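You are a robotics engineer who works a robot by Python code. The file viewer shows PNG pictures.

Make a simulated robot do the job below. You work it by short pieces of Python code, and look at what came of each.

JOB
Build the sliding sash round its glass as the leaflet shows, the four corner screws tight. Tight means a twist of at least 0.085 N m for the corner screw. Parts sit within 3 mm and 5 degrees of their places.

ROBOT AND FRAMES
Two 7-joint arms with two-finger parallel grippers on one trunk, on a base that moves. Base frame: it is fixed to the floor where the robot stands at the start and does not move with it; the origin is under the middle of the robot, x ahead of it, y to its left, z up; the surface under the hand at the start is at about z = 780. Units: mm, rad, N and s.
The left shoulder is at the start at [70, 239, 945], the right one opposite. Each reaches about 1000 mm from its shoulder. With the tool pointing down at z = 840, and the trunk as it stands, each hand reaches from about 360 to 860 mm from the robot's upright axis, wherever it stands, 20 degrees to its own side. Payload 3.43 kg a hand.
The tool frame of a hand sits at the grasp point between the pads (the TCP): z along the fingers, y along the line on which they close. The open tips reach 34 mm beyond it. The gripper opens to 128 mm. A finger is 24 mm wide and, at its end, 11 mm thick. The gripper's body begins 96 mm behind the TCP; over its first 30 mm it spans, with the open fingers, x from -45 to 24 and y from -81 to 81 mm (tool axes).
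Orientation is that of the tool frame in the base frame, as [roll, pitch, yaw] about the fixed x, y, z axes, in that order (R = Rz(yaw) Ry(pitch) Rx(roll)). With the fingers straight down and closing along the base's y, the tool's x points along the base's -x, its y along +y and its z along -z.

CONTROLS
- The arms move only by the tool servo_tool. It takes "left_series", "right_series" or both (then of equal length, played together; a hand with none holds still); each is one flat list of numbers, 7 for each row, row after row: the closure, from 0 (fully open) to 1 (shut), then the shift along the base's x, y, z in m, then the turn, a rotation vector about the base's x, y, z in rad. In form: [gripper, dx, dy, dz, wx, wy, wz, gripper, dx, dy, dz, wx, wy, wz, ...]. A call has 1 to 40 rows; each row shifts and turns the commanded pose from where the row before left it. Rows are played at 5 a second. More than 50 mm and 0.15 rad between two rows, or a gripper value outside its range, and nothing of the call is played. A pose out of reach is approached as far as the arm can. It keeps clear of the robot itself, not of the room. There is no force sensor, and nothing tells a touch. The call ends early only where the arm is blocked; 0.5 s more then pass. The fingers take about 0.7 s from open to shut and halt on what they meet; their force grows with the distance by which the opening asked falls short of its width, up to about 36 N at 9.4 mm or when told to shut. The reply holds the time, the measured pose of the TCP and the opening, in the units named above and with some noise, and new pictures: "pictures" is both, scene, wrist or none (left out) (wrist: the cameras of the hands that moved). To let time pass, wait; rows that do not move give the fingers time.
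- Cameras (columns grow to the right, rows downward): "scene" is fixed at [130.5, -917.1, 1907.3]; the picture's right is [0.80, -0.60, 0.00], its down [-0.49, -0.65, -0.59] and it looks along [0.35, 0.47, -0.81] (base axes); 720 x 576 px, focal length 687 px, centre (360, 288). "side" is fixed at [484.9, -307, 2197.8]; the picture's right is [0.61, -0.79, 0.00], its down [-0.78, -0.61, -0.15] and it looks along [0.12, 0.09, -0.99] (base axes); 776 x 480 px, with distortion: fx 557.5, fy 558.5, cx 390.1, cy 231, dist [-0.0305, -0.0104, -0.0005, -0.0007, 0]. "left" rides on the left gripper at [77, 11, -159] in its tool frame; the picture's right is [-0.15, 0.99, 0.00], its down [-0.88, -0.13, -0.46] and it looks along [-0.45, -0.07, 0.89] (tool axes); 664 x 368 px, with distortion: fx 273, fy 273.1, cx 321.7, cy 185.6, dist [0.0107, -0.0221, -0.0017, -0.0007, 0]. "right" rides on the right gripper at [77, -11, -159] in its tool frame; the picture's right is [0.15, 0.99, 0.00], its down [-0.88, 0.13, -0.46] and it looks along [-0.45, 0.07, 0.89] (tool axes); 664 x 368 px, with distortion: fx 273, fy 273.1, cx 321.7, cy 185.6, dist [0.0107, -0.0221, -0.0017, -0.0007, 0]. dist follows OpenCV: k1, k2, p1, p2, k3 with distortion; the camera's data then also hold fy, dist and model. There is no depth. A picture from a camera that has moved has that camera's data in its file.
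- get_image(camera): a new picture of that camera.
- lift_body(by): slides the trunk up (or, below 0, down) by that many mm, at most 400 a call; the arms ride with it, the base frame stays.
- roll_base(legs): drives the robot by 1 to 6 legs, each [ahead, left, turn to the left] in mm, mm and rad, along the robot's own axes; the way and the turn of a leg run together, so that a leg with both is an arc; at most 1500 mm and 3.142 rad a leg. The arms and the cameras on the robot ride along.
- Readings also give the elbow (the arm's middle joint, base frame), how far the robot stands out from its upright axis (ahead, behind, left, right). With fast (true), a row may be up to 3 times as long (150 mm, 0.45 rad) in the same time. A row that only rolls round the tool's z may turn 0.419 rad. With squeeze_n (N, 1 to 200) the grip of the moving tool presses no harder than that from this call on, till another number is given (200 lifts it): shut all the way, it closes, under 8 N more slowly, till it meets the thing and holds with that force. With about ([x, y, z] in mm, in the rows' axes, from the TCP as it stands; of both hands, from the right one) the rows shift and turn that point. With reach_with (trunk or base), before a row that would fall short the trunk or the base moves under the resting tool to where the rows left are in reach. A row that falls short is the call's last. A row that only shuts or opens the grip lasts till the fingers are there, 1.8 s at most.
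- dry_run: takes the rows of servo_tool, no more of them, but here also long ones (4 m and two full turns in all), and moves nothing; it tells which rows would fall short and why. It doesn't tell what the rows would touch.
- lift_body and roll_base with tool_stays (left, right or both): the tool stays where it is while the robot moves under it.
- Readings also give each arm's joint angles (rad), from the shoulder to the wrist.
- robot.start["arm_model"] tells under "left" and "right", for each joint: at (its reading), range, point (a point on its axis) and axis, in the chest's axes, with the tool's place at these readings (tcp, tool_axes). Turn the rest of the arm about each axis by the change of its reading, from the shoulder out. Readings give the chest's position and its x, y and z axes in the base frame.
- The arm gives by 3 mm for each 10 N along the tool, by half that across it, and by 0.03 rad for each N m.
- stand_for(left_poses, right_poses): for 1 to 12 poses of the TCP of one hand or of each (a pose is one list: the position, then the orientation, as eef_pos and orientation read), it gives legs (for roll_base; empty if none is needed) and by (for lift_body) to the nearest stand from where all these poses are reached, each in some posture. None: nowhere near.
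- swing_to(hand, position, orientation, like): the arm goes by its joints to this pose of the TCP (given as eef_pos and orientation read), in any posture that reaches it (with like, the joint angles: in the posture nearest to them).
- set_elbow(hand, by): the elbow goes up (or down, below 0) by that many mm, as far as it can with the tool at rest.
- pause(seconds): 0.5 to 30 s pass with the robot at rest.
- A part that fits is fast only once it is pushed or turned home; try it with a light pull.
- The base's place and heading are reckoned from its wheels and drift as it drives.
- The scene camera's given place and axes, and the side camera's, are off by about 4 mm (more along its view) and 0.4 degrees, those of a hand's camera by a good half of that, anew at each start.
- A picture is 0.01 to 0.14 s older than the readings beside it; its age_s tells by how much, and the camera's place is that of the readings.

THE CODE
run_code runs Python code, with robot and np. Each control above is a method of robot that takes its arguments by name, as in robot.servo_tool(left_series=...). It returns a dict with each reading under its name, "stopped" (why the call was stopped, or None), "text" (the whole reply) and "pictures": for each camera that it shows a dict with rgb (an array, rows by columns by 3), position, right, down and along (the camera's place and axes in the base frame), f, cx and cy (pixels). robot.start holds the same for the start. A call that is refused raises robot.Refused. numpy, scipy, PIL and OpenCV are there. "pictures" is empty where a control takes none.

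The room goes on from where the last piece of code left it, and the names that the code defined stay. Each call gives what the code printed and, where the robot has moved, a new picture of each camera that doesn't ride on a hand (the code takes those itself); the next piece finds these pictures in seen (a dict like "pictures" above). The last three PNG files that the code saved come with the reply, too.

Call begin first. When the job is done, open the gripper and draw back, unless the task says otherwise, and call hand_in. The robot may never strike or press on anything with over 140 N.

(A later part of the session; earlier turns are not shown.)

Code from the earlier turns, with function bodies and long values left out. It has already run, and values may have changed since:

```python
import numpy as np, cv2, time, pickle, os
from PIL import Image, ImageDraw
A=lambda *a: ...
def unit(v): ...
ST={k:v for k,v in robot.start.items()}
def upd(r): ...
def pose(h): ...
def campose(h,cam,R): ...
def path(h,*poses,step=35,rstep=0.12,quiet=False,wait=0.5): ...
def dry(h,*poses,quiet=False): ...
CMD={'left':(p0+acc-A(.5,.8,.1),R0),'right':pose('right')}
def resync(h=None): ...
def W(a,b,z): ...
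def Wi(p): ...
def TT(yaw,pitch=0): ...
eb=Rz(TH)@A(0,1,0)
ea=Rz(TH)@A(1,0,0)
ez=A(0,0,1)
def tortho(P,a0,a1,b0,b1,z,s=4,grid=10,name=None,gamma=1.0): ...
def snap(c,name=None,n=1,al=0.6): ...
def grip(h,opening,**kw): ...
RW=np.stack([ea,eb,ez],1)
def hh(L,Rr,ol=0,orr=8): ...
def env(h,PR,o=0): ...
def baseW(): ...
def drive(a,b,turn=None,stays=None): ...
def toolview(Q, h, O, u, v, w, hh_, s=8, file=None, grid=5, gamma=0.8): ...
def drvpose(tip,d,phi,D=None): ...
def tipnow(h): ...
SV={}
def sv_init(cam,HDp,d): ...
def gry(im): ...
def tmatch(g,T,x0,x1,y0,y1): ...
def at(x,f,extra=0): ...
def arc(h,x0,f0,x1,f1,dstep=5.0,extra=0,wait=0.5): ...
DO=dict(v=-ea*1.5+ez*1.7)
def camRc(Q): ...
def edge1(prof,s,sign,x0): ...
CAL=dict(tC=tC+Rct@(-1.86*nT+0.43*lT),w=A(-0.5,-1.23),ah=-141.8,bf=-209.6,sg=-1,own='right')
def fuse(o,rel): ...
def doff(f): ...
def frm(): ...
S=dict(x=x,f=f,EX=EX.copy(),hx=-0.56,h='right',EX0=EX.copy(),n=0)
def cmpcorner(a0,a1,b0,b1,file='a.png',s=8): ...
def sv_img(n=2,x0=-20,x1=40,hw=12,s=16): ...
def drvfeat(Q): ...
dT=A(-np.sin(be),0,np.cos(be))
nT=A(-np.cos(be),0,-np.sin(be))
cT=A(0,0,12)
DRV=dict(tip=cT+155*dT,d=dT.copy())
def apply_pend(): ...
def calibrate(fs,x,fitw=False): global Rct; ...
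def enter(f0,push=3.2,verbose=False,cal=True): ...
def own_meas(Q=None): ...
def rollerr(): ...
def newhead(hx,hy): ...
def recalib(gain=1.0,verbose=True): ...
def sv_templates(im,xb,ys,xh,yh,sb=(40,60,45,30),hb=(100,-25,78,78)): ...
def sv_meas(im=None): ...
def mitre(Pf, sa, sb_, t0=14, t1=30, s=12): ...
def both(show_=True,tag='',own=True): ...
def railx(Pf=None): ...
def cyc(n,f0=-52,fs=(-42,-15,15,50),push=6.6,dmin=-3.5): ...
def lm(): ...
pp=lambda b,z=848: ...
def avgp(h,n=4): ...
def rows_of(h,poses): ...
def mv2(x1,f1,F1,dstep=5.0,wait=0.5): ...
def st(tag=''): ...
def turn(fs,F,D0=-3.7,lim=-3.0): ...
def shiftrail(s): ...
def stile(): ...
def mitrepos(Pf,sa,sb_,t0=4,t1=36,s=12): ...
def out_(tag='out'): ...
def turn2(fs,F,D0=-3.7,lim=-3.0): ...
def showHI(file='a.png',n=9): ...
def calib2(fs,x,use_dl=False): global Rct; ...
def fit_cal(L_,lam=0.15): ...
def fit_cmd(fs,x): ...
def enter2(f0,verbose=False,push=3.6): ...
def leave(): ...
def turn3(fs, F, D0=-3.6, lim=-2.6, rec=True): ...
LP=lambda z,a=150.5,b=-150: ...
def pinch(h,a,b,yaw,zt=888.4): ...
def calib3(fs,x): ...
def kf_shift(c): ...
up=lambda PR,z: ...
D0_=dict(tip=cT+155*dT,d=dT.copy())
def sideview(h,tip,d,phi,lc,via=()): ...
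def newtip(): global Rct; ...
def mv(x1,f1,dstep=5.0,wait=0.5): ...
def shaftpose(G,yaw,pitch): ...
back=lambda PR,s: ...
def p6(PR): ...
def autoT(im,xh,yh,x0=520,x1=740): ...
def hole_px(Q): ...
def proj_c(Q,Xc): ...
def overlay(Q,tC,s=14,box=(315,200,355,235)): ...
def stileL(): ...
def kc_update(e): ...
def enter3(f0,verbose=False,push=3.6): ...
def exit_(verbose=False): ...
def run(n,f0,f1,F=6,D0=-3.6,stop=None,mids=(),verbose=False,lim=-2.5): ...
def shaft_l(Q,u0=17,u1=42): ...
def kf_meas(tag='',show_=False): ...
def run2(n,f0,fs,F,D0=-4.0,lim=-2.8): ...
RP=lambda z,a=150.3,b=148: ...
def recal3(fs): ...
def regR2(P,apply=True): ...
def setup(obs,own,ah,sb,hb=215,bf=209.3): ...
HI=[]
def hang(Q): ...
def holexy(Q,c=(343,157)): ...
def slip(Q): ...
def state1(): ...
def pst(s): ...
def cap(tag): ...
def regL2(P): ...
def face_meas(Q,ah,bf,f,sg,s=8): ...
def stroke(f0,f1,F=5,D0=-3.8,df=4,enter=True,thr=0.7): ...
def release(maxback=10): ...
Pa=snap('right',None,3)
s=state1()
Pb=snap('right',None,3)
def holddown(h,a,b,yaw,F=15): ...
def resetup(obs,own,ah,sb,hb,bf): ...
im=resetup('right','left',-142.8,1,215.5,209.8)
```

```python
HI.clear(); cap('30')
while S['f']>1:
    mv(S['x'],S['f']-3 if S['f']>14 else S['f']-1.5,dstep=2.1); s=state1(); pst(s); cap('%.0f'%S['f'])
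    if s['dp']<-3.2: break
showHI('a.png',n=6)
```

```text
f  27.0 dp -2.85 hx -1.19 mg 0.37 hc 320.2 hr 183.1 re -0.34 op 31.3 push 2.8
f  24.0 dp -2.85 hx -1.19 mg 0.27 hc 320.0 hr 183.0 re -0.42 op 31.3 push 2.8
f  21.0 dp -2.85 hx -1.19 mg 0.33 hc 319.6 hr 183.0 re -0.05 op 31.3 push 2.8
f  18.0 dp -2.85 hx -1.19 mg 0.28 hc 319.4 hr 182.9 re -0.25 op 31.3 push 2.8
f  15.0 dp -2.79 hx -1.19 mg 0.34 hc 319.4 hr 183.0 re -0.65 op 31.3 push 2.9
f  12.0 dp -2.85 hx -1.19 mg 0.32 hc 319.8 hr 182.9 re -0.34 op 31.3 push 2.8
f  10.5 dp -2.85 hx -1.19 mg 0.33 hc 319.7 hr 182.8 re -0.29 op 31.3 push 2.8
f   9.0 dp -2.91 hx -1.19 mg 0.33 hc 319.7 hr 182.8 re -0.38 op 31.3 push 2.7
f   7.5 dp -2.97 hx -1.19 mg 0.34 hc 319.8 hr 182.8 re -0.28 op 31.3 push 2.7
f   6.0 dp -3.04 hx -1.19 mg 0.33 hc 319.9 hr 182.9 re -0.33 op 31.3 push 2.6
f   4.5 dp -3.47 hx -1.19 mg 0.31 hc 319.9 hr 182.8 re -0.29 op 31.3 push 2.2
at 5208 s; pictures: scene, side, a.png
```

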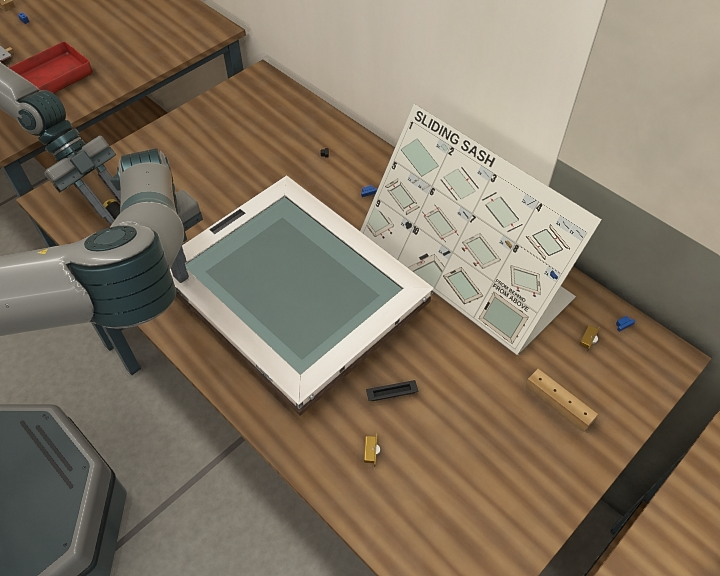

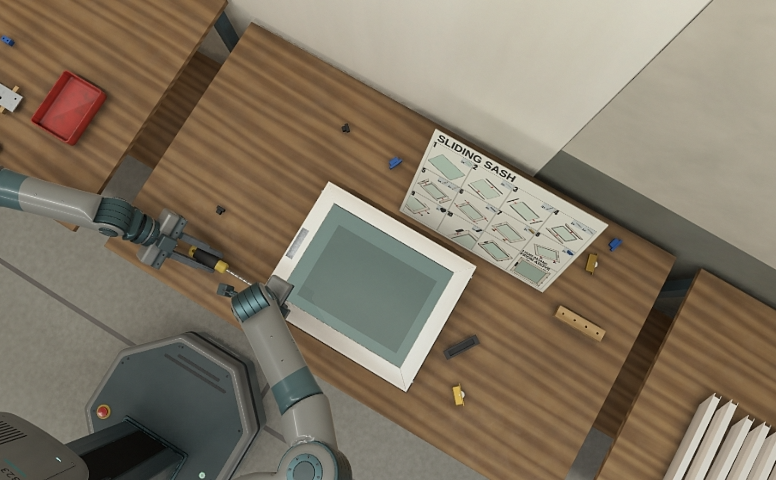

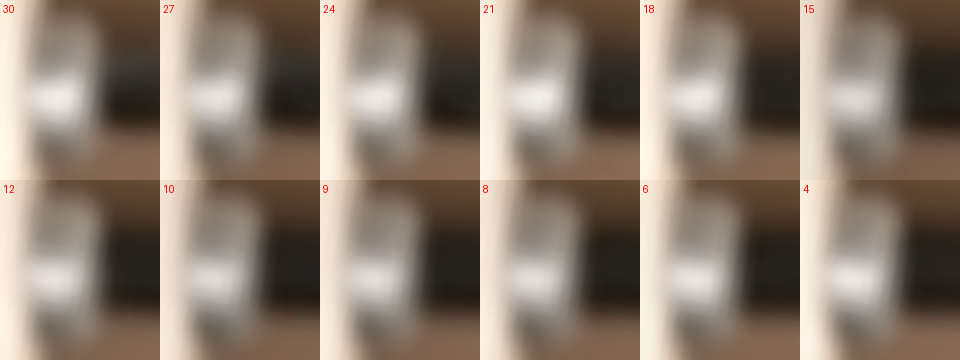

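```python
S['hx']=-1.19
mv(S['x']-1.0,S['f']); pst(state1())
for k in range(4):
    mv(S['x'],S['f']+1.3,dstep=2.1); s=state1(); pst(s)
    if s['re']>0.5: break
print(release(maxback=6))
```

```text
f   4.5 dp -3.60 hx -1.19 mg 0.27 hc 320.0 hr 182.8 re -0.29 op 31.3 push 3.1
f   5.8 dp -3.79 hx -1.19 mg 0.28 hc 319.8 hr 182.8 re  0.19 op 31.3 push 2.9
f   7.1 dp -3.79 hx -1.19 mg 0.21 hc 319.8 hr 182.9 re  0.45 op 31.3 push 2.9
f   8.4 dp -3.79 hx -1.19 mg 0.38 hc 319.7 hr 182.8 re  0.81 op 31.3 push 2.9
f   8.4 dp -3.79 hx -1.12 mg 0.44 hc 319.7 hr 182.8 re  0.69 op 31.3 push -2.1
f   7.4 dp -3.67 hx -1.12 mg 0.46 hc 319.7 hr 182.8 re  0.01 op 31.3 push -2.0
f   6.4 dp -3.60 hx -1.19 mg 0.35 hc 319.8 hr 182.8 re -0.22 op 31.3 push -2.0
f   5.4 dp -3.54 hx -1.19 mg 0.33 hc 320.0 hr 182.9 re -0.54 op 31.3 push -1.9
f   4.4 dp -3.47 hx -1.19 mg 0.30 hc 320.1 hr 182.9 re -0.62 op 31.3 push -1.9
f   3.4 dp -1.91 hx -1.19 mg 0.31 hc 320.3 hr 182.9 re -0.75 op 31.3 push -0.3
out own [0.2 0.2] v 0.4 r 0.3 sl 0.3 (30) dp 2.1 tot [-0.4  0.6  0.1]
True
at 5221 s; pictures: scene, side
```

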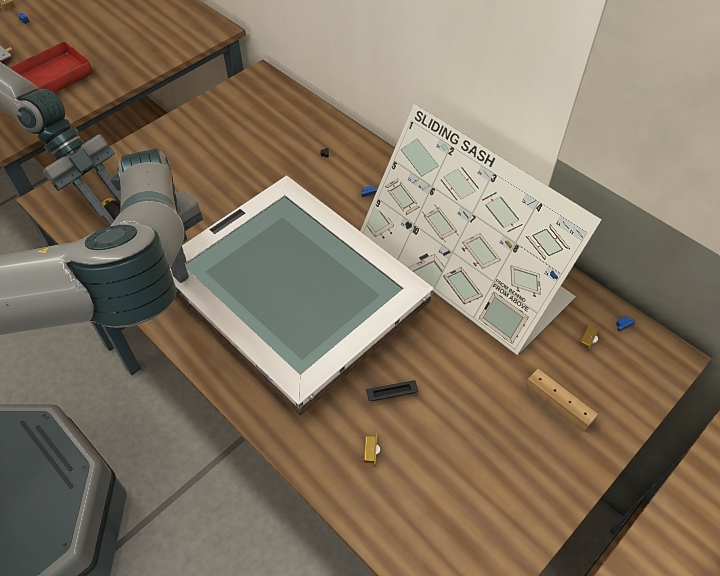

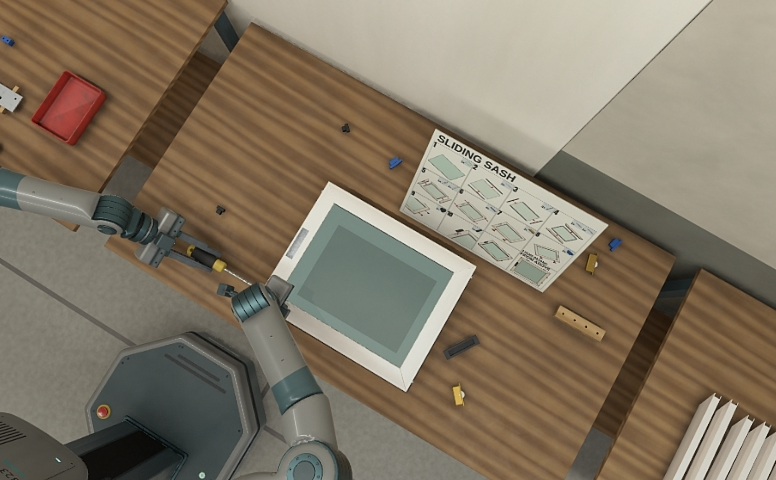

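```python
mv(14,0); path('left',at(50,0,A(0,0,10)),at(55,0,A(0,0,100)),quiet=True)
path('right',up(CMD['right'],12),quiet=True,step=6); path('right',up(CMD['right'],130),quiet=True)
r=upd(robot.lift_body(by=float(1172-ST['chest position'][2]))); resync(); print(ST['chest position'],Wi(tipnow('left')),Wi(pose('right')[0]))
drive(-536,365)
hv=(W(150.5,148,902),TT(-90))
print(dry('right',up(hv,60),hv),env('right',hv))
path('right',up(hv,60),quiet=True); path('right',up(hv,10),quiet=True,step=20)
print(avgp('right',2))
P=snap('right',None,3)
tortho(P,100,200,110,240,858.2,s=7,grid=10,name='a.png')
```

```text
[-271.3, 73.5, 1172.7] [-146.636  272.056  893.208] [-154.694  146.781  975.2  ]
drive None [-528.5  363.    -0.2] L [ 55. 402. 900.] R [ 46. 117. 974.]
2 rows: every row is in reach
True {'table': 88, 'sash': 10, 'block': 567, 'leaf': 999}
[152.13 148.58 913.3 ]
at 5238 s; pictures: scene, side, a.png
```

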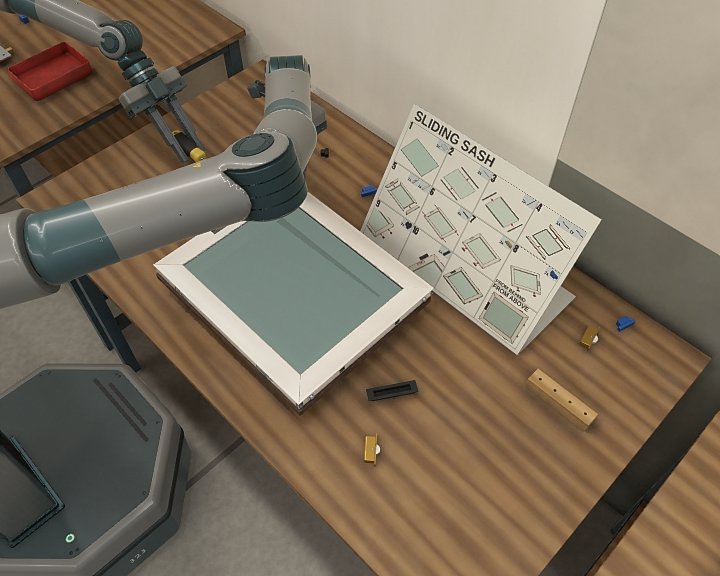

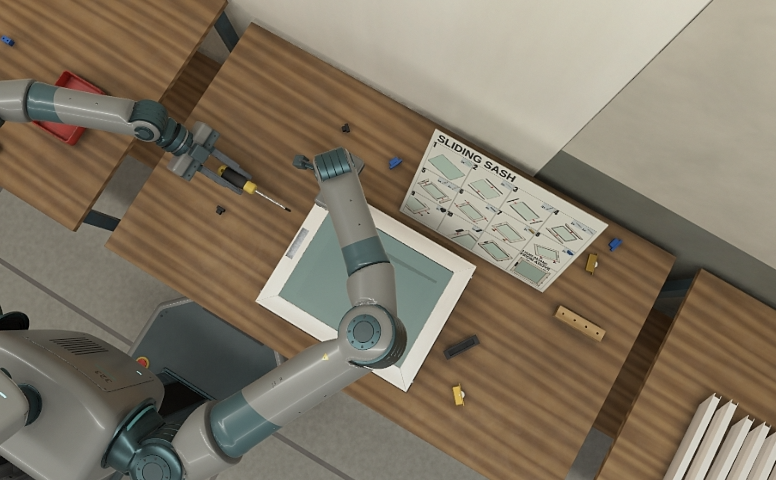

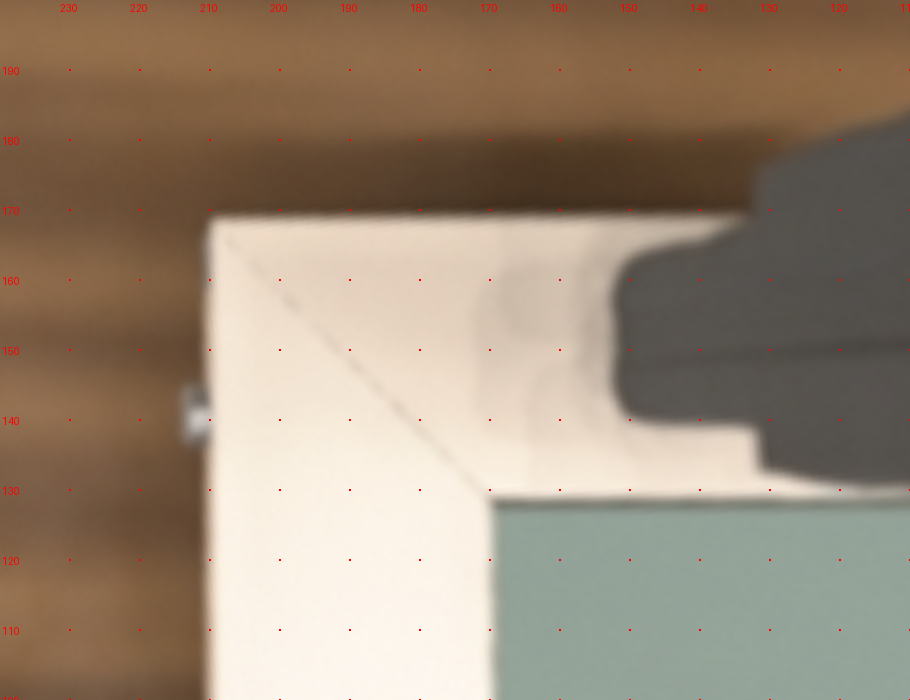

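```python
holddown('right',148,148,-90)
print(dry('left',drvpose(W(141,260,874),-eb,0)))
im=setup('right','left',141.3,1,hb=214.5,bf=209.6)
Image.fromarray(im).save('a.png')
Q=snap('left',None,2); overlay(Q,CAL['tC'],s=10,box=(295,190,375,260)).save('b.png')
print(own_meas(Q),hole_px(Q),shaft_l(Q),face_meas(Q,CAL['ah'],CAL['bf'],0,CAL['sg']))
```

```text
897.0 [148.52 147.38 897.05]
894.5 [148.92 147.73 895.9 ]
892.0 [148.81 147.65 891.7 ]
889.5 [148.82 147.74 891.4 ]
888.0 [148.72 147.76 891.4 ]
886.5 [148.71 147.71 891.4 ]
1 rows: every row is in reach
True
[-0.24  -1.048] [182.77 319.34   0.24] (0.39362009361258893, 29.85289764404297) (array([141.245, 841.034, 858.083]), 58.01654052734375, array([[841.034,  62.871, 858.039,  25.825],
       [841.012,  61.283, 858.134,  21.836]]))
at 5255 s; pictures: scene, side, a.png, b.png
```

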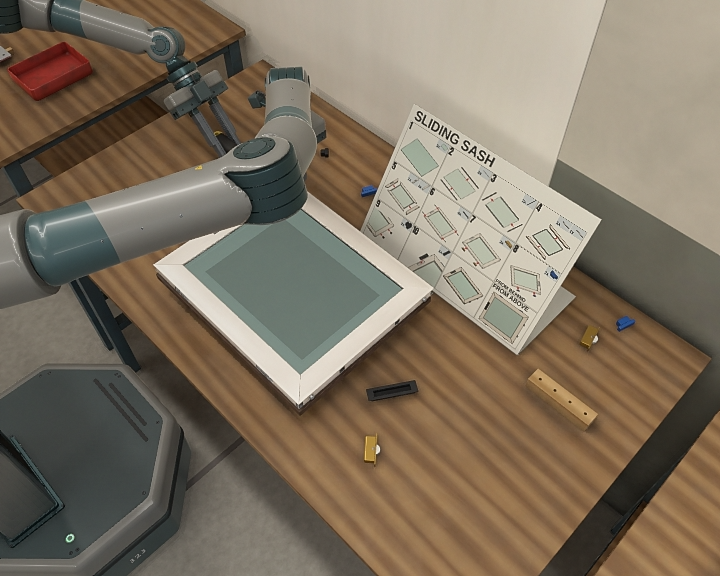

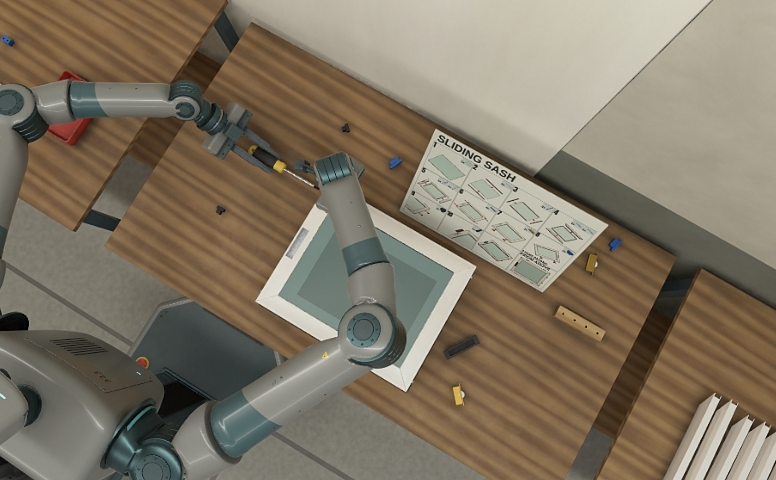

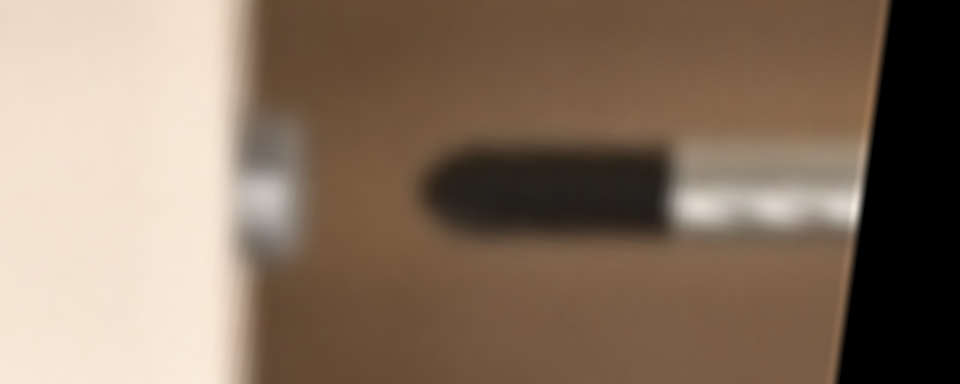

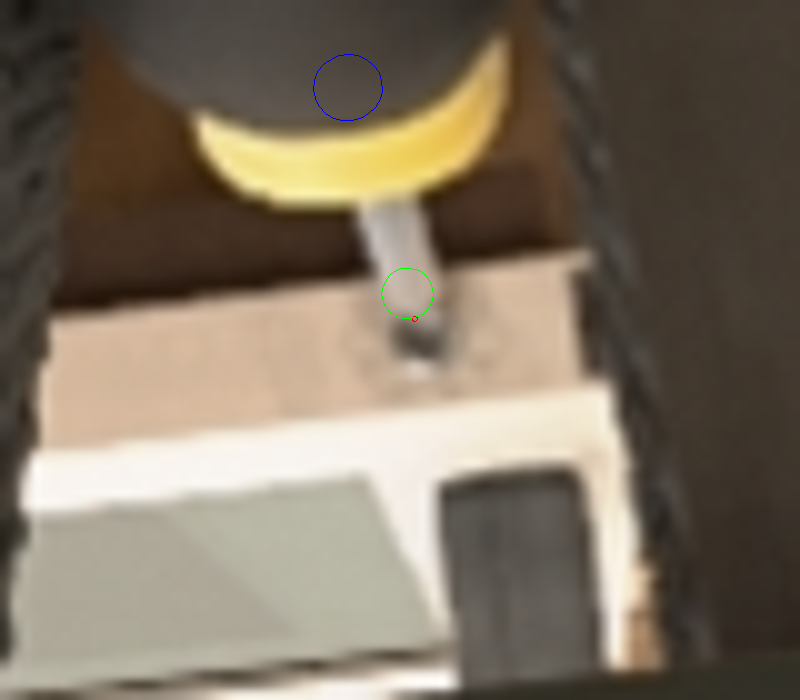

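```python
autoT(im,308,189,x0=590)
recal3([-43,-10,22,55])
print(S['hx'],DRV,CAL['w'],DO['v'])
print(stroke(-43,55,F=7,thr=0.6))
```

```text
670 191
(array([5.77, 0.06, 1.  ]), array([-0.75,  0.19,  1.  ]))
-43 [ 0.2 -1.1] [ 3.6  0.1 -0. ] [141.1 841.5 858.4] 70 [ 6. 32. 67. 24.]
-10 [-0.8 -1. ] [ 4.6 -0.5 -0. ] [141.5 841.6 858.7] 61 [65. 30. 68. 29.]
22 [ 0.2 -1.4] [ 3.5  0.7 -0. ] [140.9 841.3 858.3] 55 [71. 26. 67. 22.]
55 [-0.5 -2.3] [ 4.2  0.2 -0. ] [141.1 841.9 859.1] 64 [72. 24.  9. 19.]
[[ 0.6 17.9]
 [ 0.3 25.9]
 [ 0.1 32.4]
 [-0.4 28.7]]
cam dn,dl,wa [-0.594 -0.054  0.235] [-0.05 -0.29 -0.15 -0.04 -0.16  0.35]
dn,wa [-0.554  0.414]
cal 55 own [-0.4 -1.6] v -0.5 depth 2.84 push -0.2 head -0.75 mitre 0.19  q 0.98 1.00 [182.8  322.06]
cal 22 own [ 0.4 -1.3] v 0.3 depth 2.71 push -0.3 head -0.75 mitre 0.17  q 0.99 1.00 [182.72 319.88]
cal -10 own [ 0.  -1.7] v 0.1 depth 2.52 push -0.5 head -0.75 mitre 0.17  q 0.99 1.00 [182.48 319.03]
cal -43 own [-0.  -1.3] v -0.4 depth 2.84 push -0.2 head -0.75 mitre 0.16  q 0.98 1.00 [182.67 320.12]
cmd a,z,n,l [-0.134 -1.5    0.016 -0.05 ] [0.32  0.195] ax -0.2725000000000001
-0.75 {'tip': array([-111.65 ,    0.045,  115.623]), 'd': array([-0.728,  0.   ,  0.686])} [ 0.414 -0.63 ] [0.133 0.015 1.5  ]
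ent (0, 3, -3.6)
f -43.0 dp -3.60 hx -0.81 mg 0.17 hc 320.2 hr 182.7 re -0.19 op 31.3 push 2.9
f -39.0 dp -3.73 hx -0.81 mg 0.16 hc 320.9 hr 182.6 re  0.12 op 31.3 push 2.8
f -35.0 dp -3.60 hx -0.94 mg 0.15 hc 321.2 hr 182.5 re  0.13 op 31.3 push 2.8
f -31.0 dp -3.60 hx -0.94 mg 0.16 hc 321.3 hr 182.5 re  0.26 op 31.3 push 2.8
f -27.0 dp -3.60 hx -0.94 mg 0.16 hc 320.8 hr 182.5 re  0.18 op 31.3 push 2.8
f -23.0 dp -3.66 hx -0.88 mg 0.19 hc 320.1 hr 182.4 re  0.01 op 31.3 push 2.8
f -19.0 dp -3.73 hx -0.81 mg 0.17 hc 319.6 hr 182.4 re  0.40 op 31.3 push 2.8
f -15.0 dp -3.60 hx -1.00 mg 0.16 hc 319.3 hr 182.4 re  0.02 op 31.3 push 2.7
f -11.0 dp -3.60 hx -1.06 mg 0.16 hc 319.3 hr 182.3 re  0.23 op 31.3 push 2.6
f  -7.0 dp -3.60 hx -1.00 mg 0.17 hc 319.3 hr 182.3 re  0.26 op 31.3 push 2.7
f  -3.0 dp -3.72 hx -0.88 mg 0.16 hc 319.3 hr 182.1 re  0.15 op 31.3 push 2.7
f   1.0 dp -3.54 hx -1.06 mg 0.16 hc 319.2 hr 182.1 re  0.22 op 31.3 push 2.7
f   5.0 dp -3.54 hx -1.06 mg 0.17 hc 319.8 hr 182.1 re  0.26 op 31.3 push 2.7
f   9.0 dp -3.54 hx -1.06 mg 0.16 hc 320.7 hr 182.4 re  0.01 op 31.3 push 2.7
f  13.0 dp -3.66 hx -0.94 mg 0.17 hc 320.3 hr 182.2 re  0.19 op 31.3 push 2.7
f  17.0 dp -3.66 hx -1.00 mg 0.15 hc 319.9 hr 182.2 re  0.34 op 31.3 push 2.6
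f  21.0 dp -3.54 hx -1.12 mg 0.15 hc 319.8 hr 182.2 re  0.04 op 31.3 push 2.6
f  25.0 dp -3.54 hx -1.12 mg 0.16 hc 319.9 hr 182.2 re  0.12 op 31.3 push 2.6
f  29.0 dp -3.60 hx -1.06 mg 0.15 hc 319.9 hr 182.3 re  0.14 op 31.3 push 2.6
f  33.0 dp -3.72 hx -0.94 mg 0.13 hc 320.3 hr 182.3 re  0.07 op 31.3 push 2.6
f  37.0 dp -3.54 hx -1.06 mg 0.12 hc 320.4 hr 182.4 re  0.17 op 31.3 push 2.7
f  41.0 dp -3.48 hx -1.12 mg 0.09 hc 321.0 hr 182.4 re  0.09 op 31.3 push 2.7
f  45.0 dp -3.48 hx -1.12 mg 0.07 hc 321.9 hr 182.4 re  0.06 op 31.3 push 2.7
f  49.0 dp -3.73 hx -1.00 mg 0.09 hc 322.2 hr 182.4 re  0.12 op 31.3 push 2.6
f  53.0 dp -3.60 hx -1.06 mg 0.11 hc 322.1 hr 182.3 re -0.02 op 31.3 push 2.6
f  55.0 dp -3.61 hx -1.12 mg 0.11 hc 321.8 hr 182.3 re  0.05 op 31.3 push 2.6
end
at 5310 s; pictures: scene, side
```

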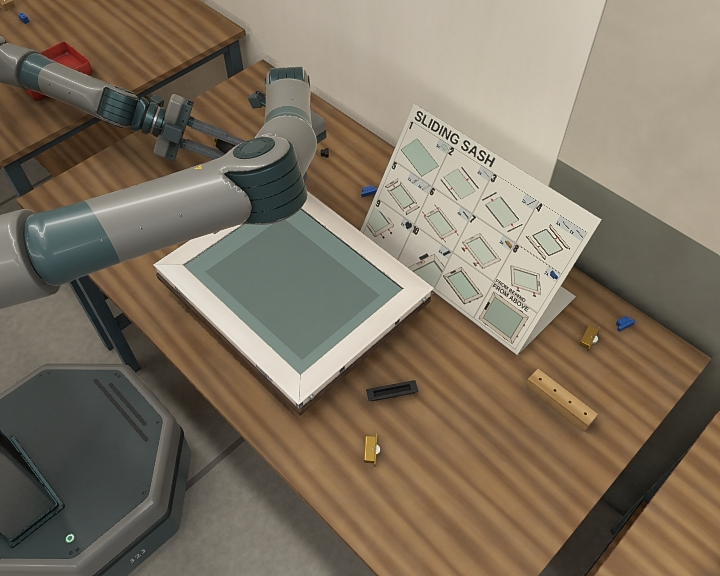

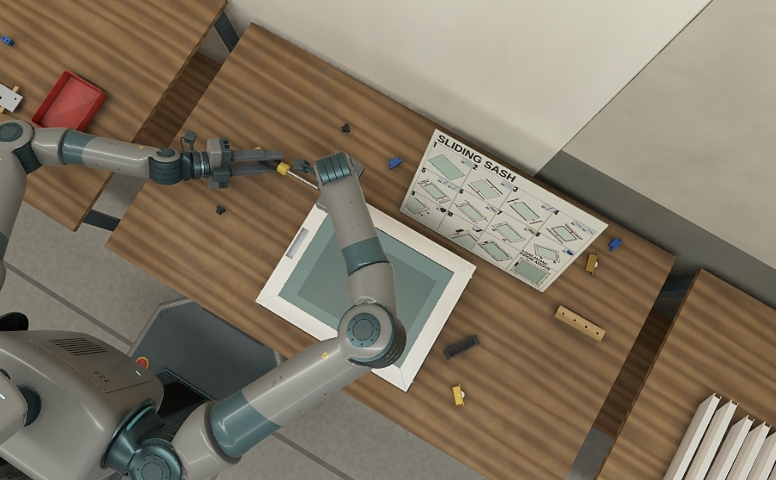

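```python
print(release()); print(stroke(-43,55,F=7,thr=0.6))
```

```text
f  55.0 dp -3.35 hx -1.19 mg 0.11 hc 321.9 hr 182.3 re -0.17 op 31.3 push -1.8
f  54.0 dp  0.33 hx -1.06 mg 0.07 hc 322.0 hr 182.4 re -0.32 op 31.3 push 2.0
out own [-0.4  0.3] v -0.6 r -0.6 sl -0.9 (32) dp 4.2 tot [ 0.3 -0.2 -0.2]
True
ent (0, 1, -3.2)
f -43.0 dp -3.79 hx -1.12 mg 0.10 hc 319.6 hr 182.2 re -0.31 op 31.3 push 2.7
f -39.0 dp -3.79 hx -1.12 mg 0.09 hc 320.4 hr 182.2 re  0.07 op 31.3 push 2.7
f -35.0 dp -3.67 hx -1.12 mg 0.10 hc 320.6 hr 182.2 re  0.06 op 31.3 push 2.8
f -31.0 dp -3.66 hx -1.19 mg 0.08 hc 321.1 hr 182.1 re  0.33 op 31.3 push 2.8
f -27.0 dp -3.60 hx -1.25 mg 0.08 hc 320.4 hr 182.1 re -0.11 op 31.3 push 2.8
f -23.0 dp -3.66 hx -1.19 mg 0.08 hc 320.1 hr 182.0 re  0.13 op 31.3 push 2.8
f -19.0 dp -3.54 hx -1.25 mg 0.12 hc 319.6 hr 182.0 re  0.22 op 31.3 push 2.8
f -15.0 dp -3.60 hx -1.31 mg 0.11 hc 319.5 hr 181.9 re -0.08 op 31.3 push 2.7
f -11.0 dp -3.53 hx -1.38 mg 0.09 hc 319.4 hr 181.9 re  0.55 op 31.3 push 2.7
f  -7.0 dp -3.66 hx -1.25 mg 0.11 hc 319.4 hr 181.8 re  1.19 op 31.3 push 2.7
stall?
at 5334 s; pictures: scene, side
```

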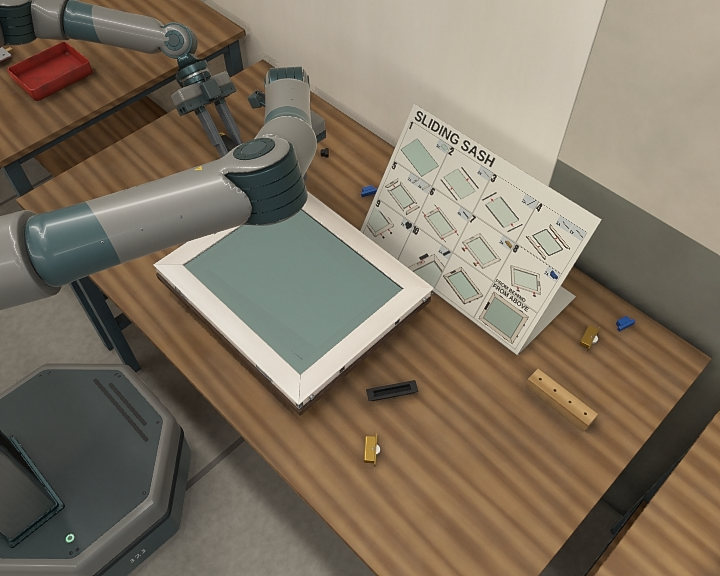

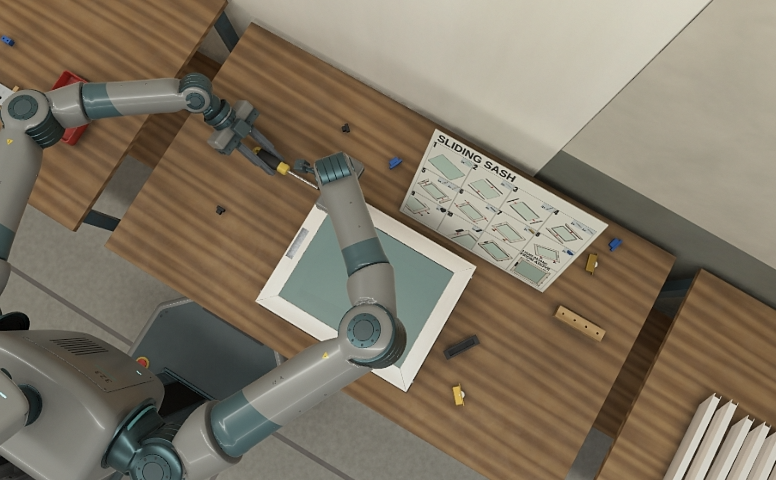

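```python
pst(state1()); print(release(maxback=9))
```

```text
f  -7.0 dp -3.66 hx -1.25 mg 0.12 hc 319.4 hr 181.7 re  1.19 op 31.3 push 2.7
f  -7.0 dp -3.73 hx -1.12 mg 0.10 hc 319.4 hr 181.8 re  0.99 op 31.3 push -2.0
f  -8.0 dp -3.54 hx -1.19 mg 0.09 hc 319.4 hr 181.9 re  0.37 op 31.3 push -1.9
f  -9.0 dp -3.54 hx -1.25 mg 0.11 hc 319.4 hr 181.9 re  0.38 op 31.3 push -1.9
f -10.0 dp -3.42 hx -1.31 mg 0.10 hc 319.4 hr 182.0 re  0.25 op 31.3 push -1.9
f -11.0 dp -3.23 hx -1.31 mg 0.12 hc 319.3 hr 181.9 re  0.26 op 31.3 push -1.7
f -12.0 dp -3.17 hx -1.31 mg 0.12 hc 319.2 hr 182.0 re -0.00 op 31.3 push -1.6
f -13.0 dp -0.10 hx -1.25 mg 0.11 hc 319.3 hr 181.9 re -0.34 op 31.3 push 1.5
out own [-0.2  0.8] v 0.1 r 0.8 sl 0.2 (26) dp 3.5 tot [-0.1  0.2 -0.2]
True
at 5343 s; pictures: scene, side
```

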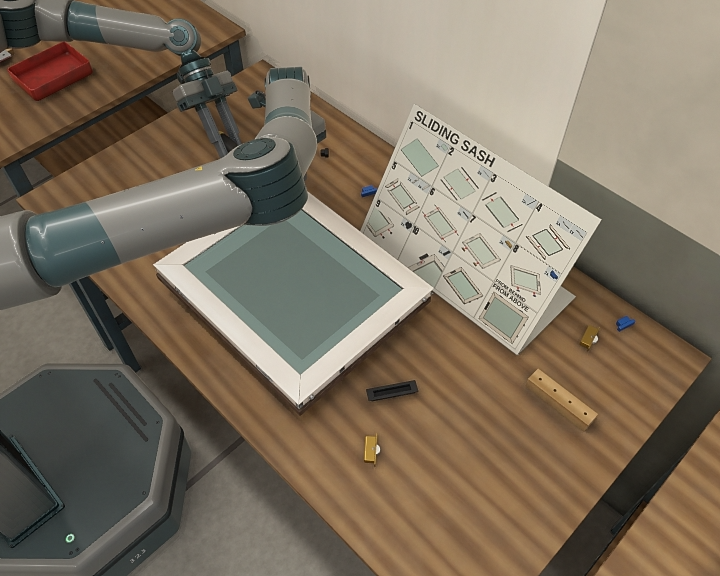

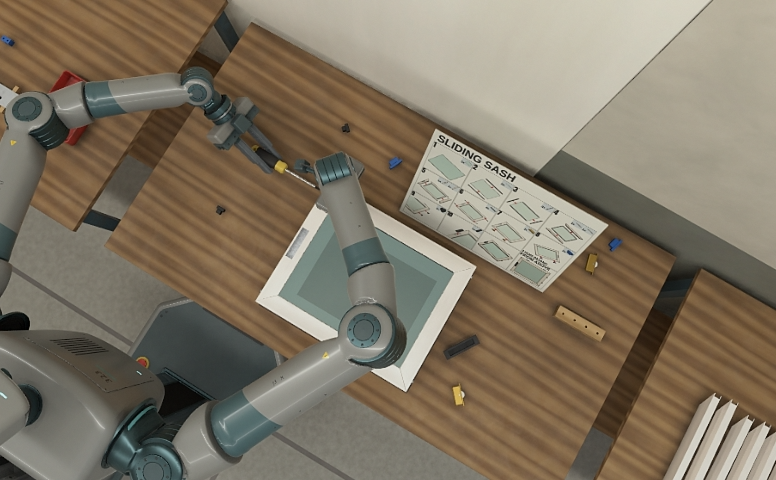

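```python
mv(14,0); path('left',at(50,0,A(0,0,10)),at(70,0,A(0,0,30)),quiet=True)
path('right',up(CMD['right'],12),quiet=True,step=6); path('right',up(CMD['right'],110),quiet=True)
G=W(25,380,880)
lp=drvpose(G-83*eb,-eb,0); rp=shaftpose(G,-90,0)
print(hh(lp,rp,32,30),env('left',lp,32),env('right',rp,30))
print(dry('left',lp),dry('right',(W(25,280,1010),TT(-90)),up(rp,110),rp))
path('left',lp,quiet=True)
grip('right',30)
path('right',(W(25,280,1010),TT(-90)),up(rp,110),up(rp,40),quiet=True)
Q=snap('right',None,3)
print(avgp('right',2),Wi(tipnow('left')))
tortho(Q,-15,65,280,470,880,s=5,name='a.png')
```

```text
29.0 {'table': 74, 'sash': 217, 'block': 872, 'leaf': 999} {'table': 78, 'sash': 159, 'block': 792, 'leaf': 999}
1 rows: every row is in reach
4 rows: every row is in reach
True True
right opening 30.1
[ 26.85 381.15 933.15] [ 24.296 299.078 878.745]
at 5359 s; pictures: scene, side, a.png
```

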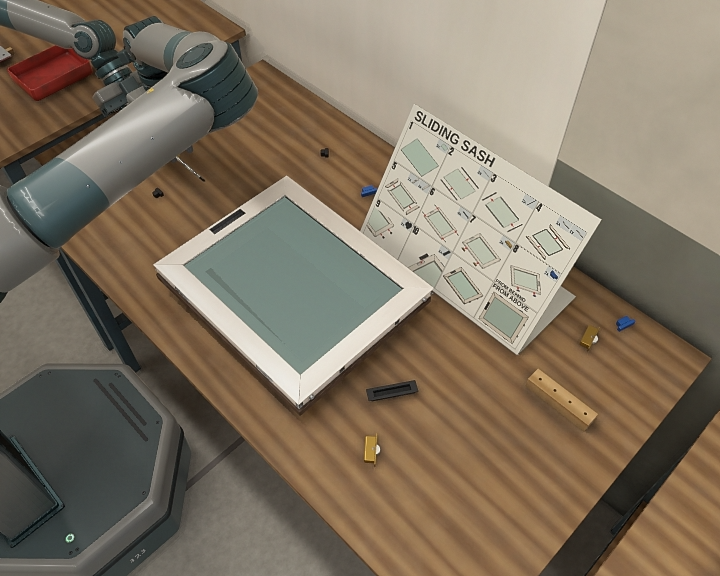

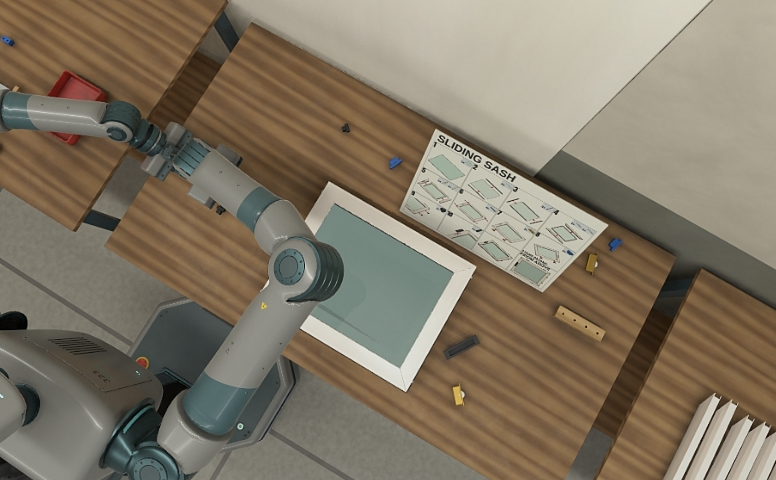

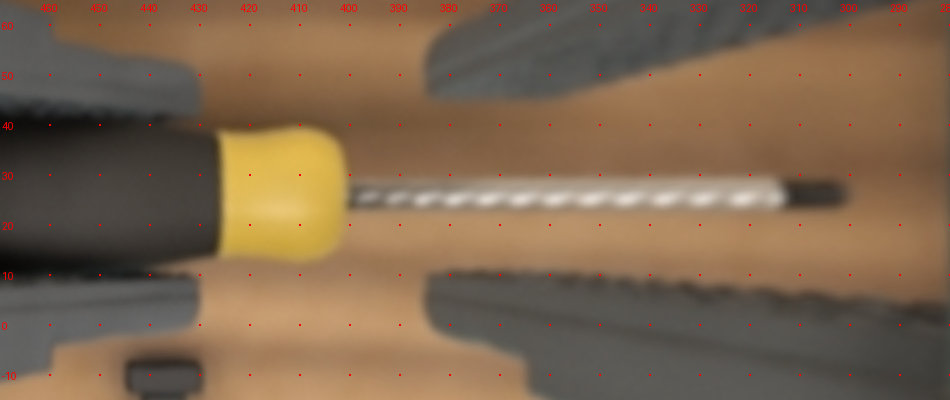

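```python
rp2=(rp[0]-ez*1.0,rp[1])
path('right',up(rp2,20),rp2,quiet=True,step=12)
for i in range(3):
    p=avgp('right',2); print(p)
    e=A(25.9-p[0],0,891.0-p[2])
    if abs(e[0])<0.7 and abs(e[2])<1.5: break
    rp2=(rp2[0]+ea*e[0]*0.8+ez*e[2]*0.8,rp2[1]); path('right',rp2,quiet=True)
for o in (18,10,0): grip('right',o)
assert ST['right_opening']>3.5
grip('left',38); grip('left',50)
path('left',back(CMD['left'],70),quiet=True,step=15); path('left',back(CMD['left'],60),quiet=True); grip('left',30)
Gc=CMD['right'][0]+CMD['right'][1]@A(0,0,12)
path('right',*[shaftpose(Gc,y,0) for y in (-60,-30,0,30,60,90)],quiet=True,rstep=0.1)
print(avgp('right',2),ST['right_opening'])
G2=G+47*eb
lq=shaftpose(G2,-90,42)
print(hh(lq,CMD['right'],30,5),env('left',lq,30))
path('left',back(lq,90),back(lq,45),quiet=True)
Q=snap('left',None,3); P=snap('right',None,3)
tortho(Q,-15,65,330,490,879,s=5,name='a.png')
Image.fromarray(np.vstack([Q['rgb'],P['rgb']])).save('b.png'); print(avgp('left',2),Wi(back(lq,45)[0]))
```

```text
[ 27.41 378.97 891.  ]
[ 26.7  379.76 890.6 ]
[ 25.4  380.31 891.3 ]
right opening 17.9
right opening 10.1
right opening 4.7
left opening 38.2
left opening 50.4
left opening 30.4
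[ 24.33 379.77 890.7 ] 4.7
11.4 {'table': 75, 'sash': 195, 'block': 851, 'leaf': 999}
[ 22.21 466.86 920.5 ] [ 25.    465.14  922.359]
at 5391 s; pictures: scene, side, a.png, b.png
```

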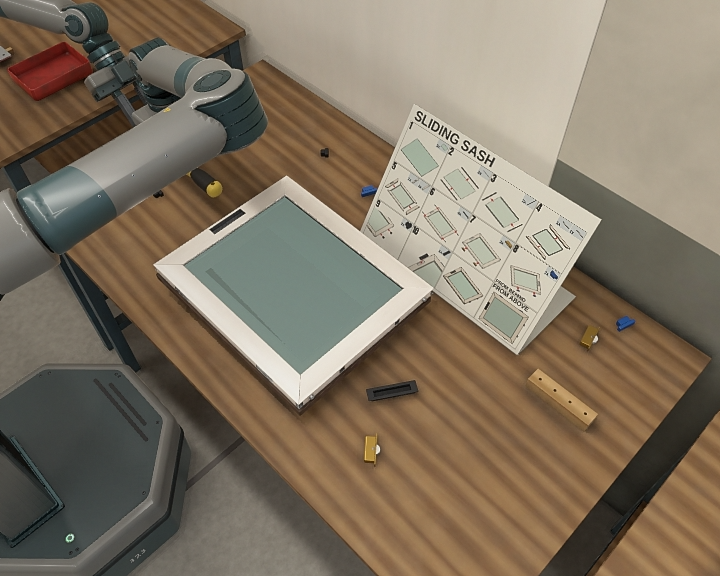

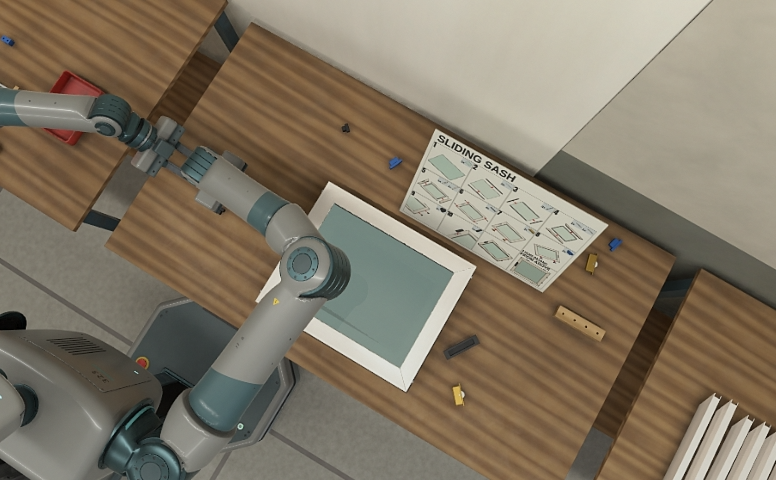

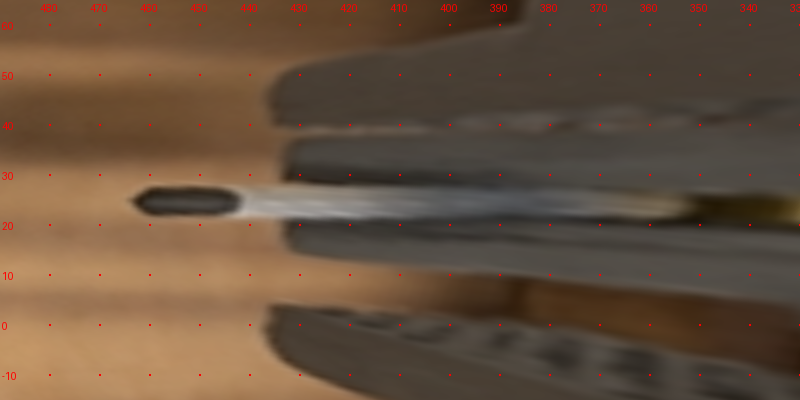

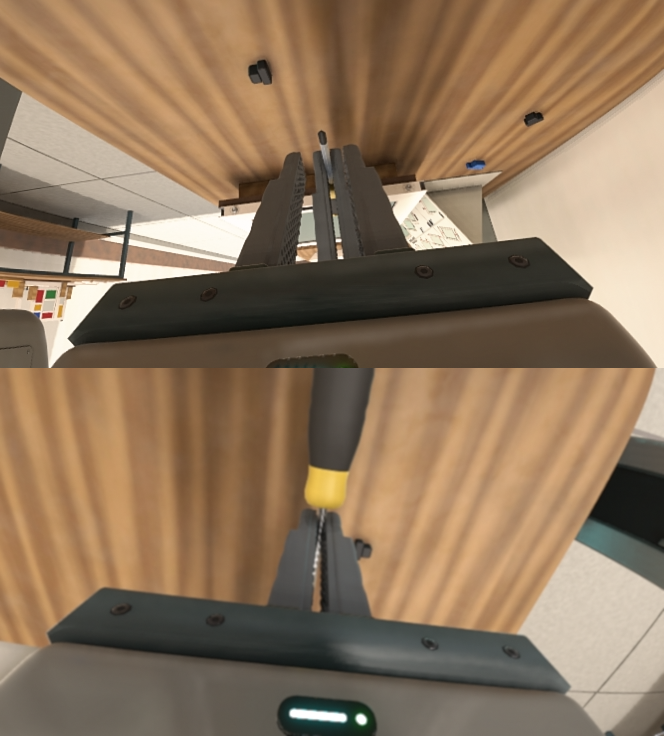

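```python
lq2=(lq[0]+ea*1.8-ez*0.0,lq[1])
path('left',back(lq2,20),lq2,quiet=True,step=12)
for i in range(3):
    p=avgp('left',2); print(p)
    e=24.6-p[0]
    if abs(e)<0.7: break
    lq2=(lq2[0]+ea*e*0.8,lq2[1]); path('left',lq2,quiet=True)
for o in (18,10,0): grip('left',o)
assert ST['left_opening']>3.5
grip('right',14); grip('right',46)
tipm=W(24.6,461.0,878.5); dm=unit(eb+0.012*ez)
rq=drvpose(tipm,dm,0,D0_)
print(env('right',rq,46),hh(CMD['left'],rq,5,46),dry('right',up(CMD['right'],70),back(rq,70),rq))
path('right',up(CMD['right'],70),quiet=True)
P1=snap('right',None,3)
path('right',back(rq,75),back(rq,40),quiet=True)
P2=snap('right',None,3)
a=tortho(P1,-5,55,240,420,878,s=5); b=tortho(P2,-5,55,240,420,878,s=5)
Image.fromarray(np.vstack([np.array(a),np.array(b)])).save('a.png'); print(avgp('right',2),Wi(back(rq,40)[0]))
```

```text
[ 25.28 436.87 888.  ]
left opening 18.2
left opening 10.3
left opening 5.6
right opening 14.0
right opening 46.2
4 rows: every row is in reach
{'table': 72, 'sash': 56, 'block': 552, 'leaf': 999} 73.9 True
[ 26.15 268.92 912.7 ] [ 24.6   270.093 914.242]
at 5408 s; pictures: scene, side, a.png
```

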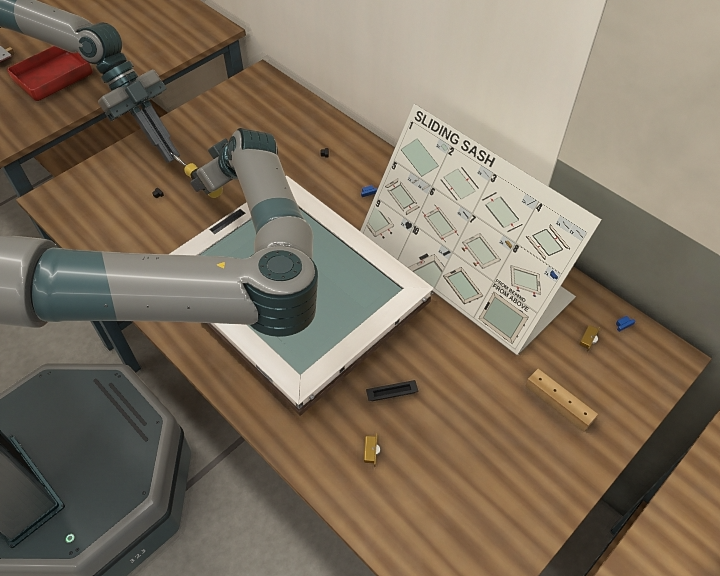

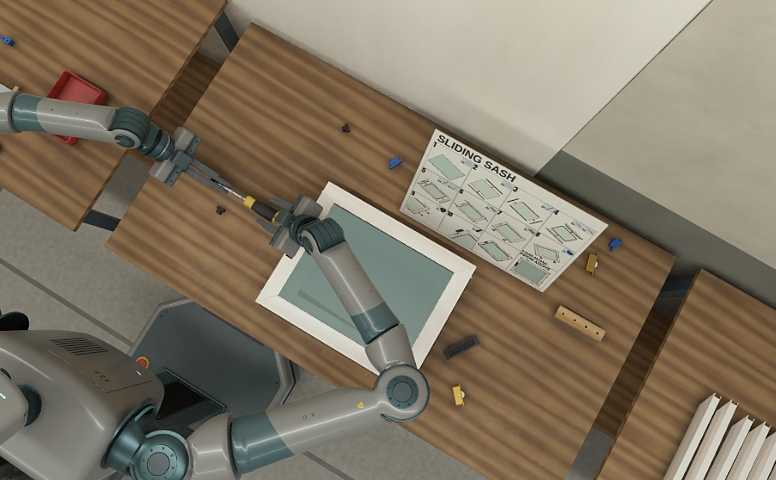

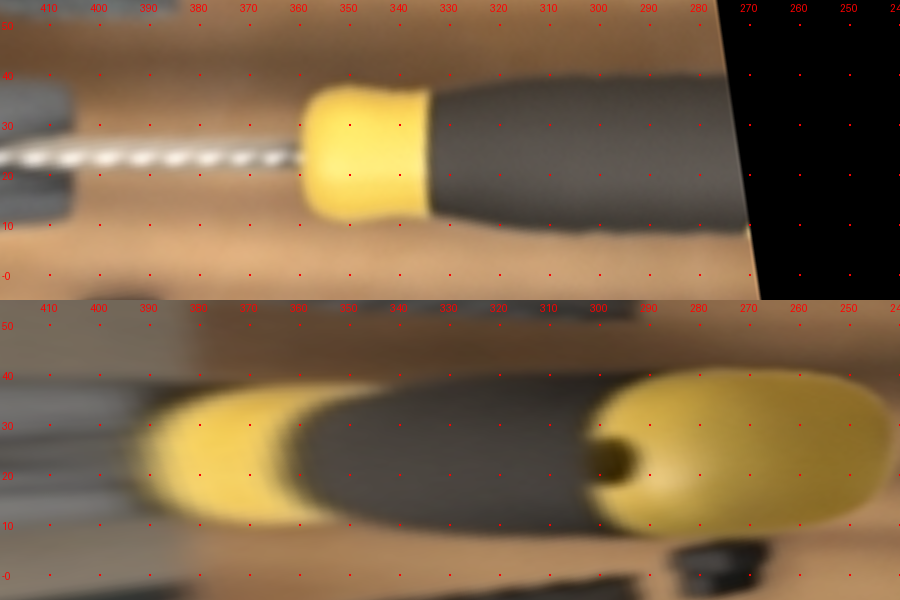

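```python
rq2=(rq[0]-ea*1.3+eb*0.8+ez*0.5,rq[1])
path('right',back(rq2,15),rq2,quiet=True,step=12)
for i in range(3):
    p=avgp('right',2); print(p,Wi(rq[0]))
    e=Wi(rq[0])+A(-0.2,0,-1.0)-p
    if abs(e[0])<0.8 and abs(e[2])<1.0: break
    rq2=(rq2[0]+RW@e*0.8,rq2[1]); path('right',rq2,quiet=True)
for o in (38,33,28,0): grip('right',o)
CAL['own']='right'; CAL['hc']=322; S['h']='right'
assert 30<ST['right_opening']<32.5
grip('left',14); grip('left',30); path('left',back(CMD['left'],80),quiet=True,step=15); grip('left',0)
Q=snap('right',None,2); print(hole_px(Q))
DRV['tip']=D0_['tip'].copy(); DRV['d']=D0_['d'].copy()
lc=campose('left',W(-140,420,1085),TT(0,28))
rp_=drvpose(W(25,480,890),eb,42)
via=(W(-10,520,1010),TT(-45,35))
print(hh(lc,rp_,0,32),dry('left',up(CMD['left'],60),via,lc),dry('right',rp_))
Q=sideview('right',W(25,480,890),eb,42,lc,via=(up(CMD['left'],60),via))
toolview(Q,'right',cT+50*dT,dT,nT,120,30,s=5,file='a.png',grid=10)
```

```text
[ 24.24 298.92 885.1 ] [ 24.6   297.722 885.318]
right opening 38.1
right opening 33.0
right opening 31.6
right opening 31.3
left opening 14.2
left opening 30.1
left opening 0.1
[170.58 322.26   0.42]
5 rows: every row is in reach
2 rows: every row is in reach
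65.8 True True
clear 65.8 {'table': 74, 'sash': 28, 'block': 557, 'leaf': 999} {'table': 165, 'sash': 208, 'block': 827, 'leaf': 999}
at 5433 s; pictures: scene, side, a.png
```

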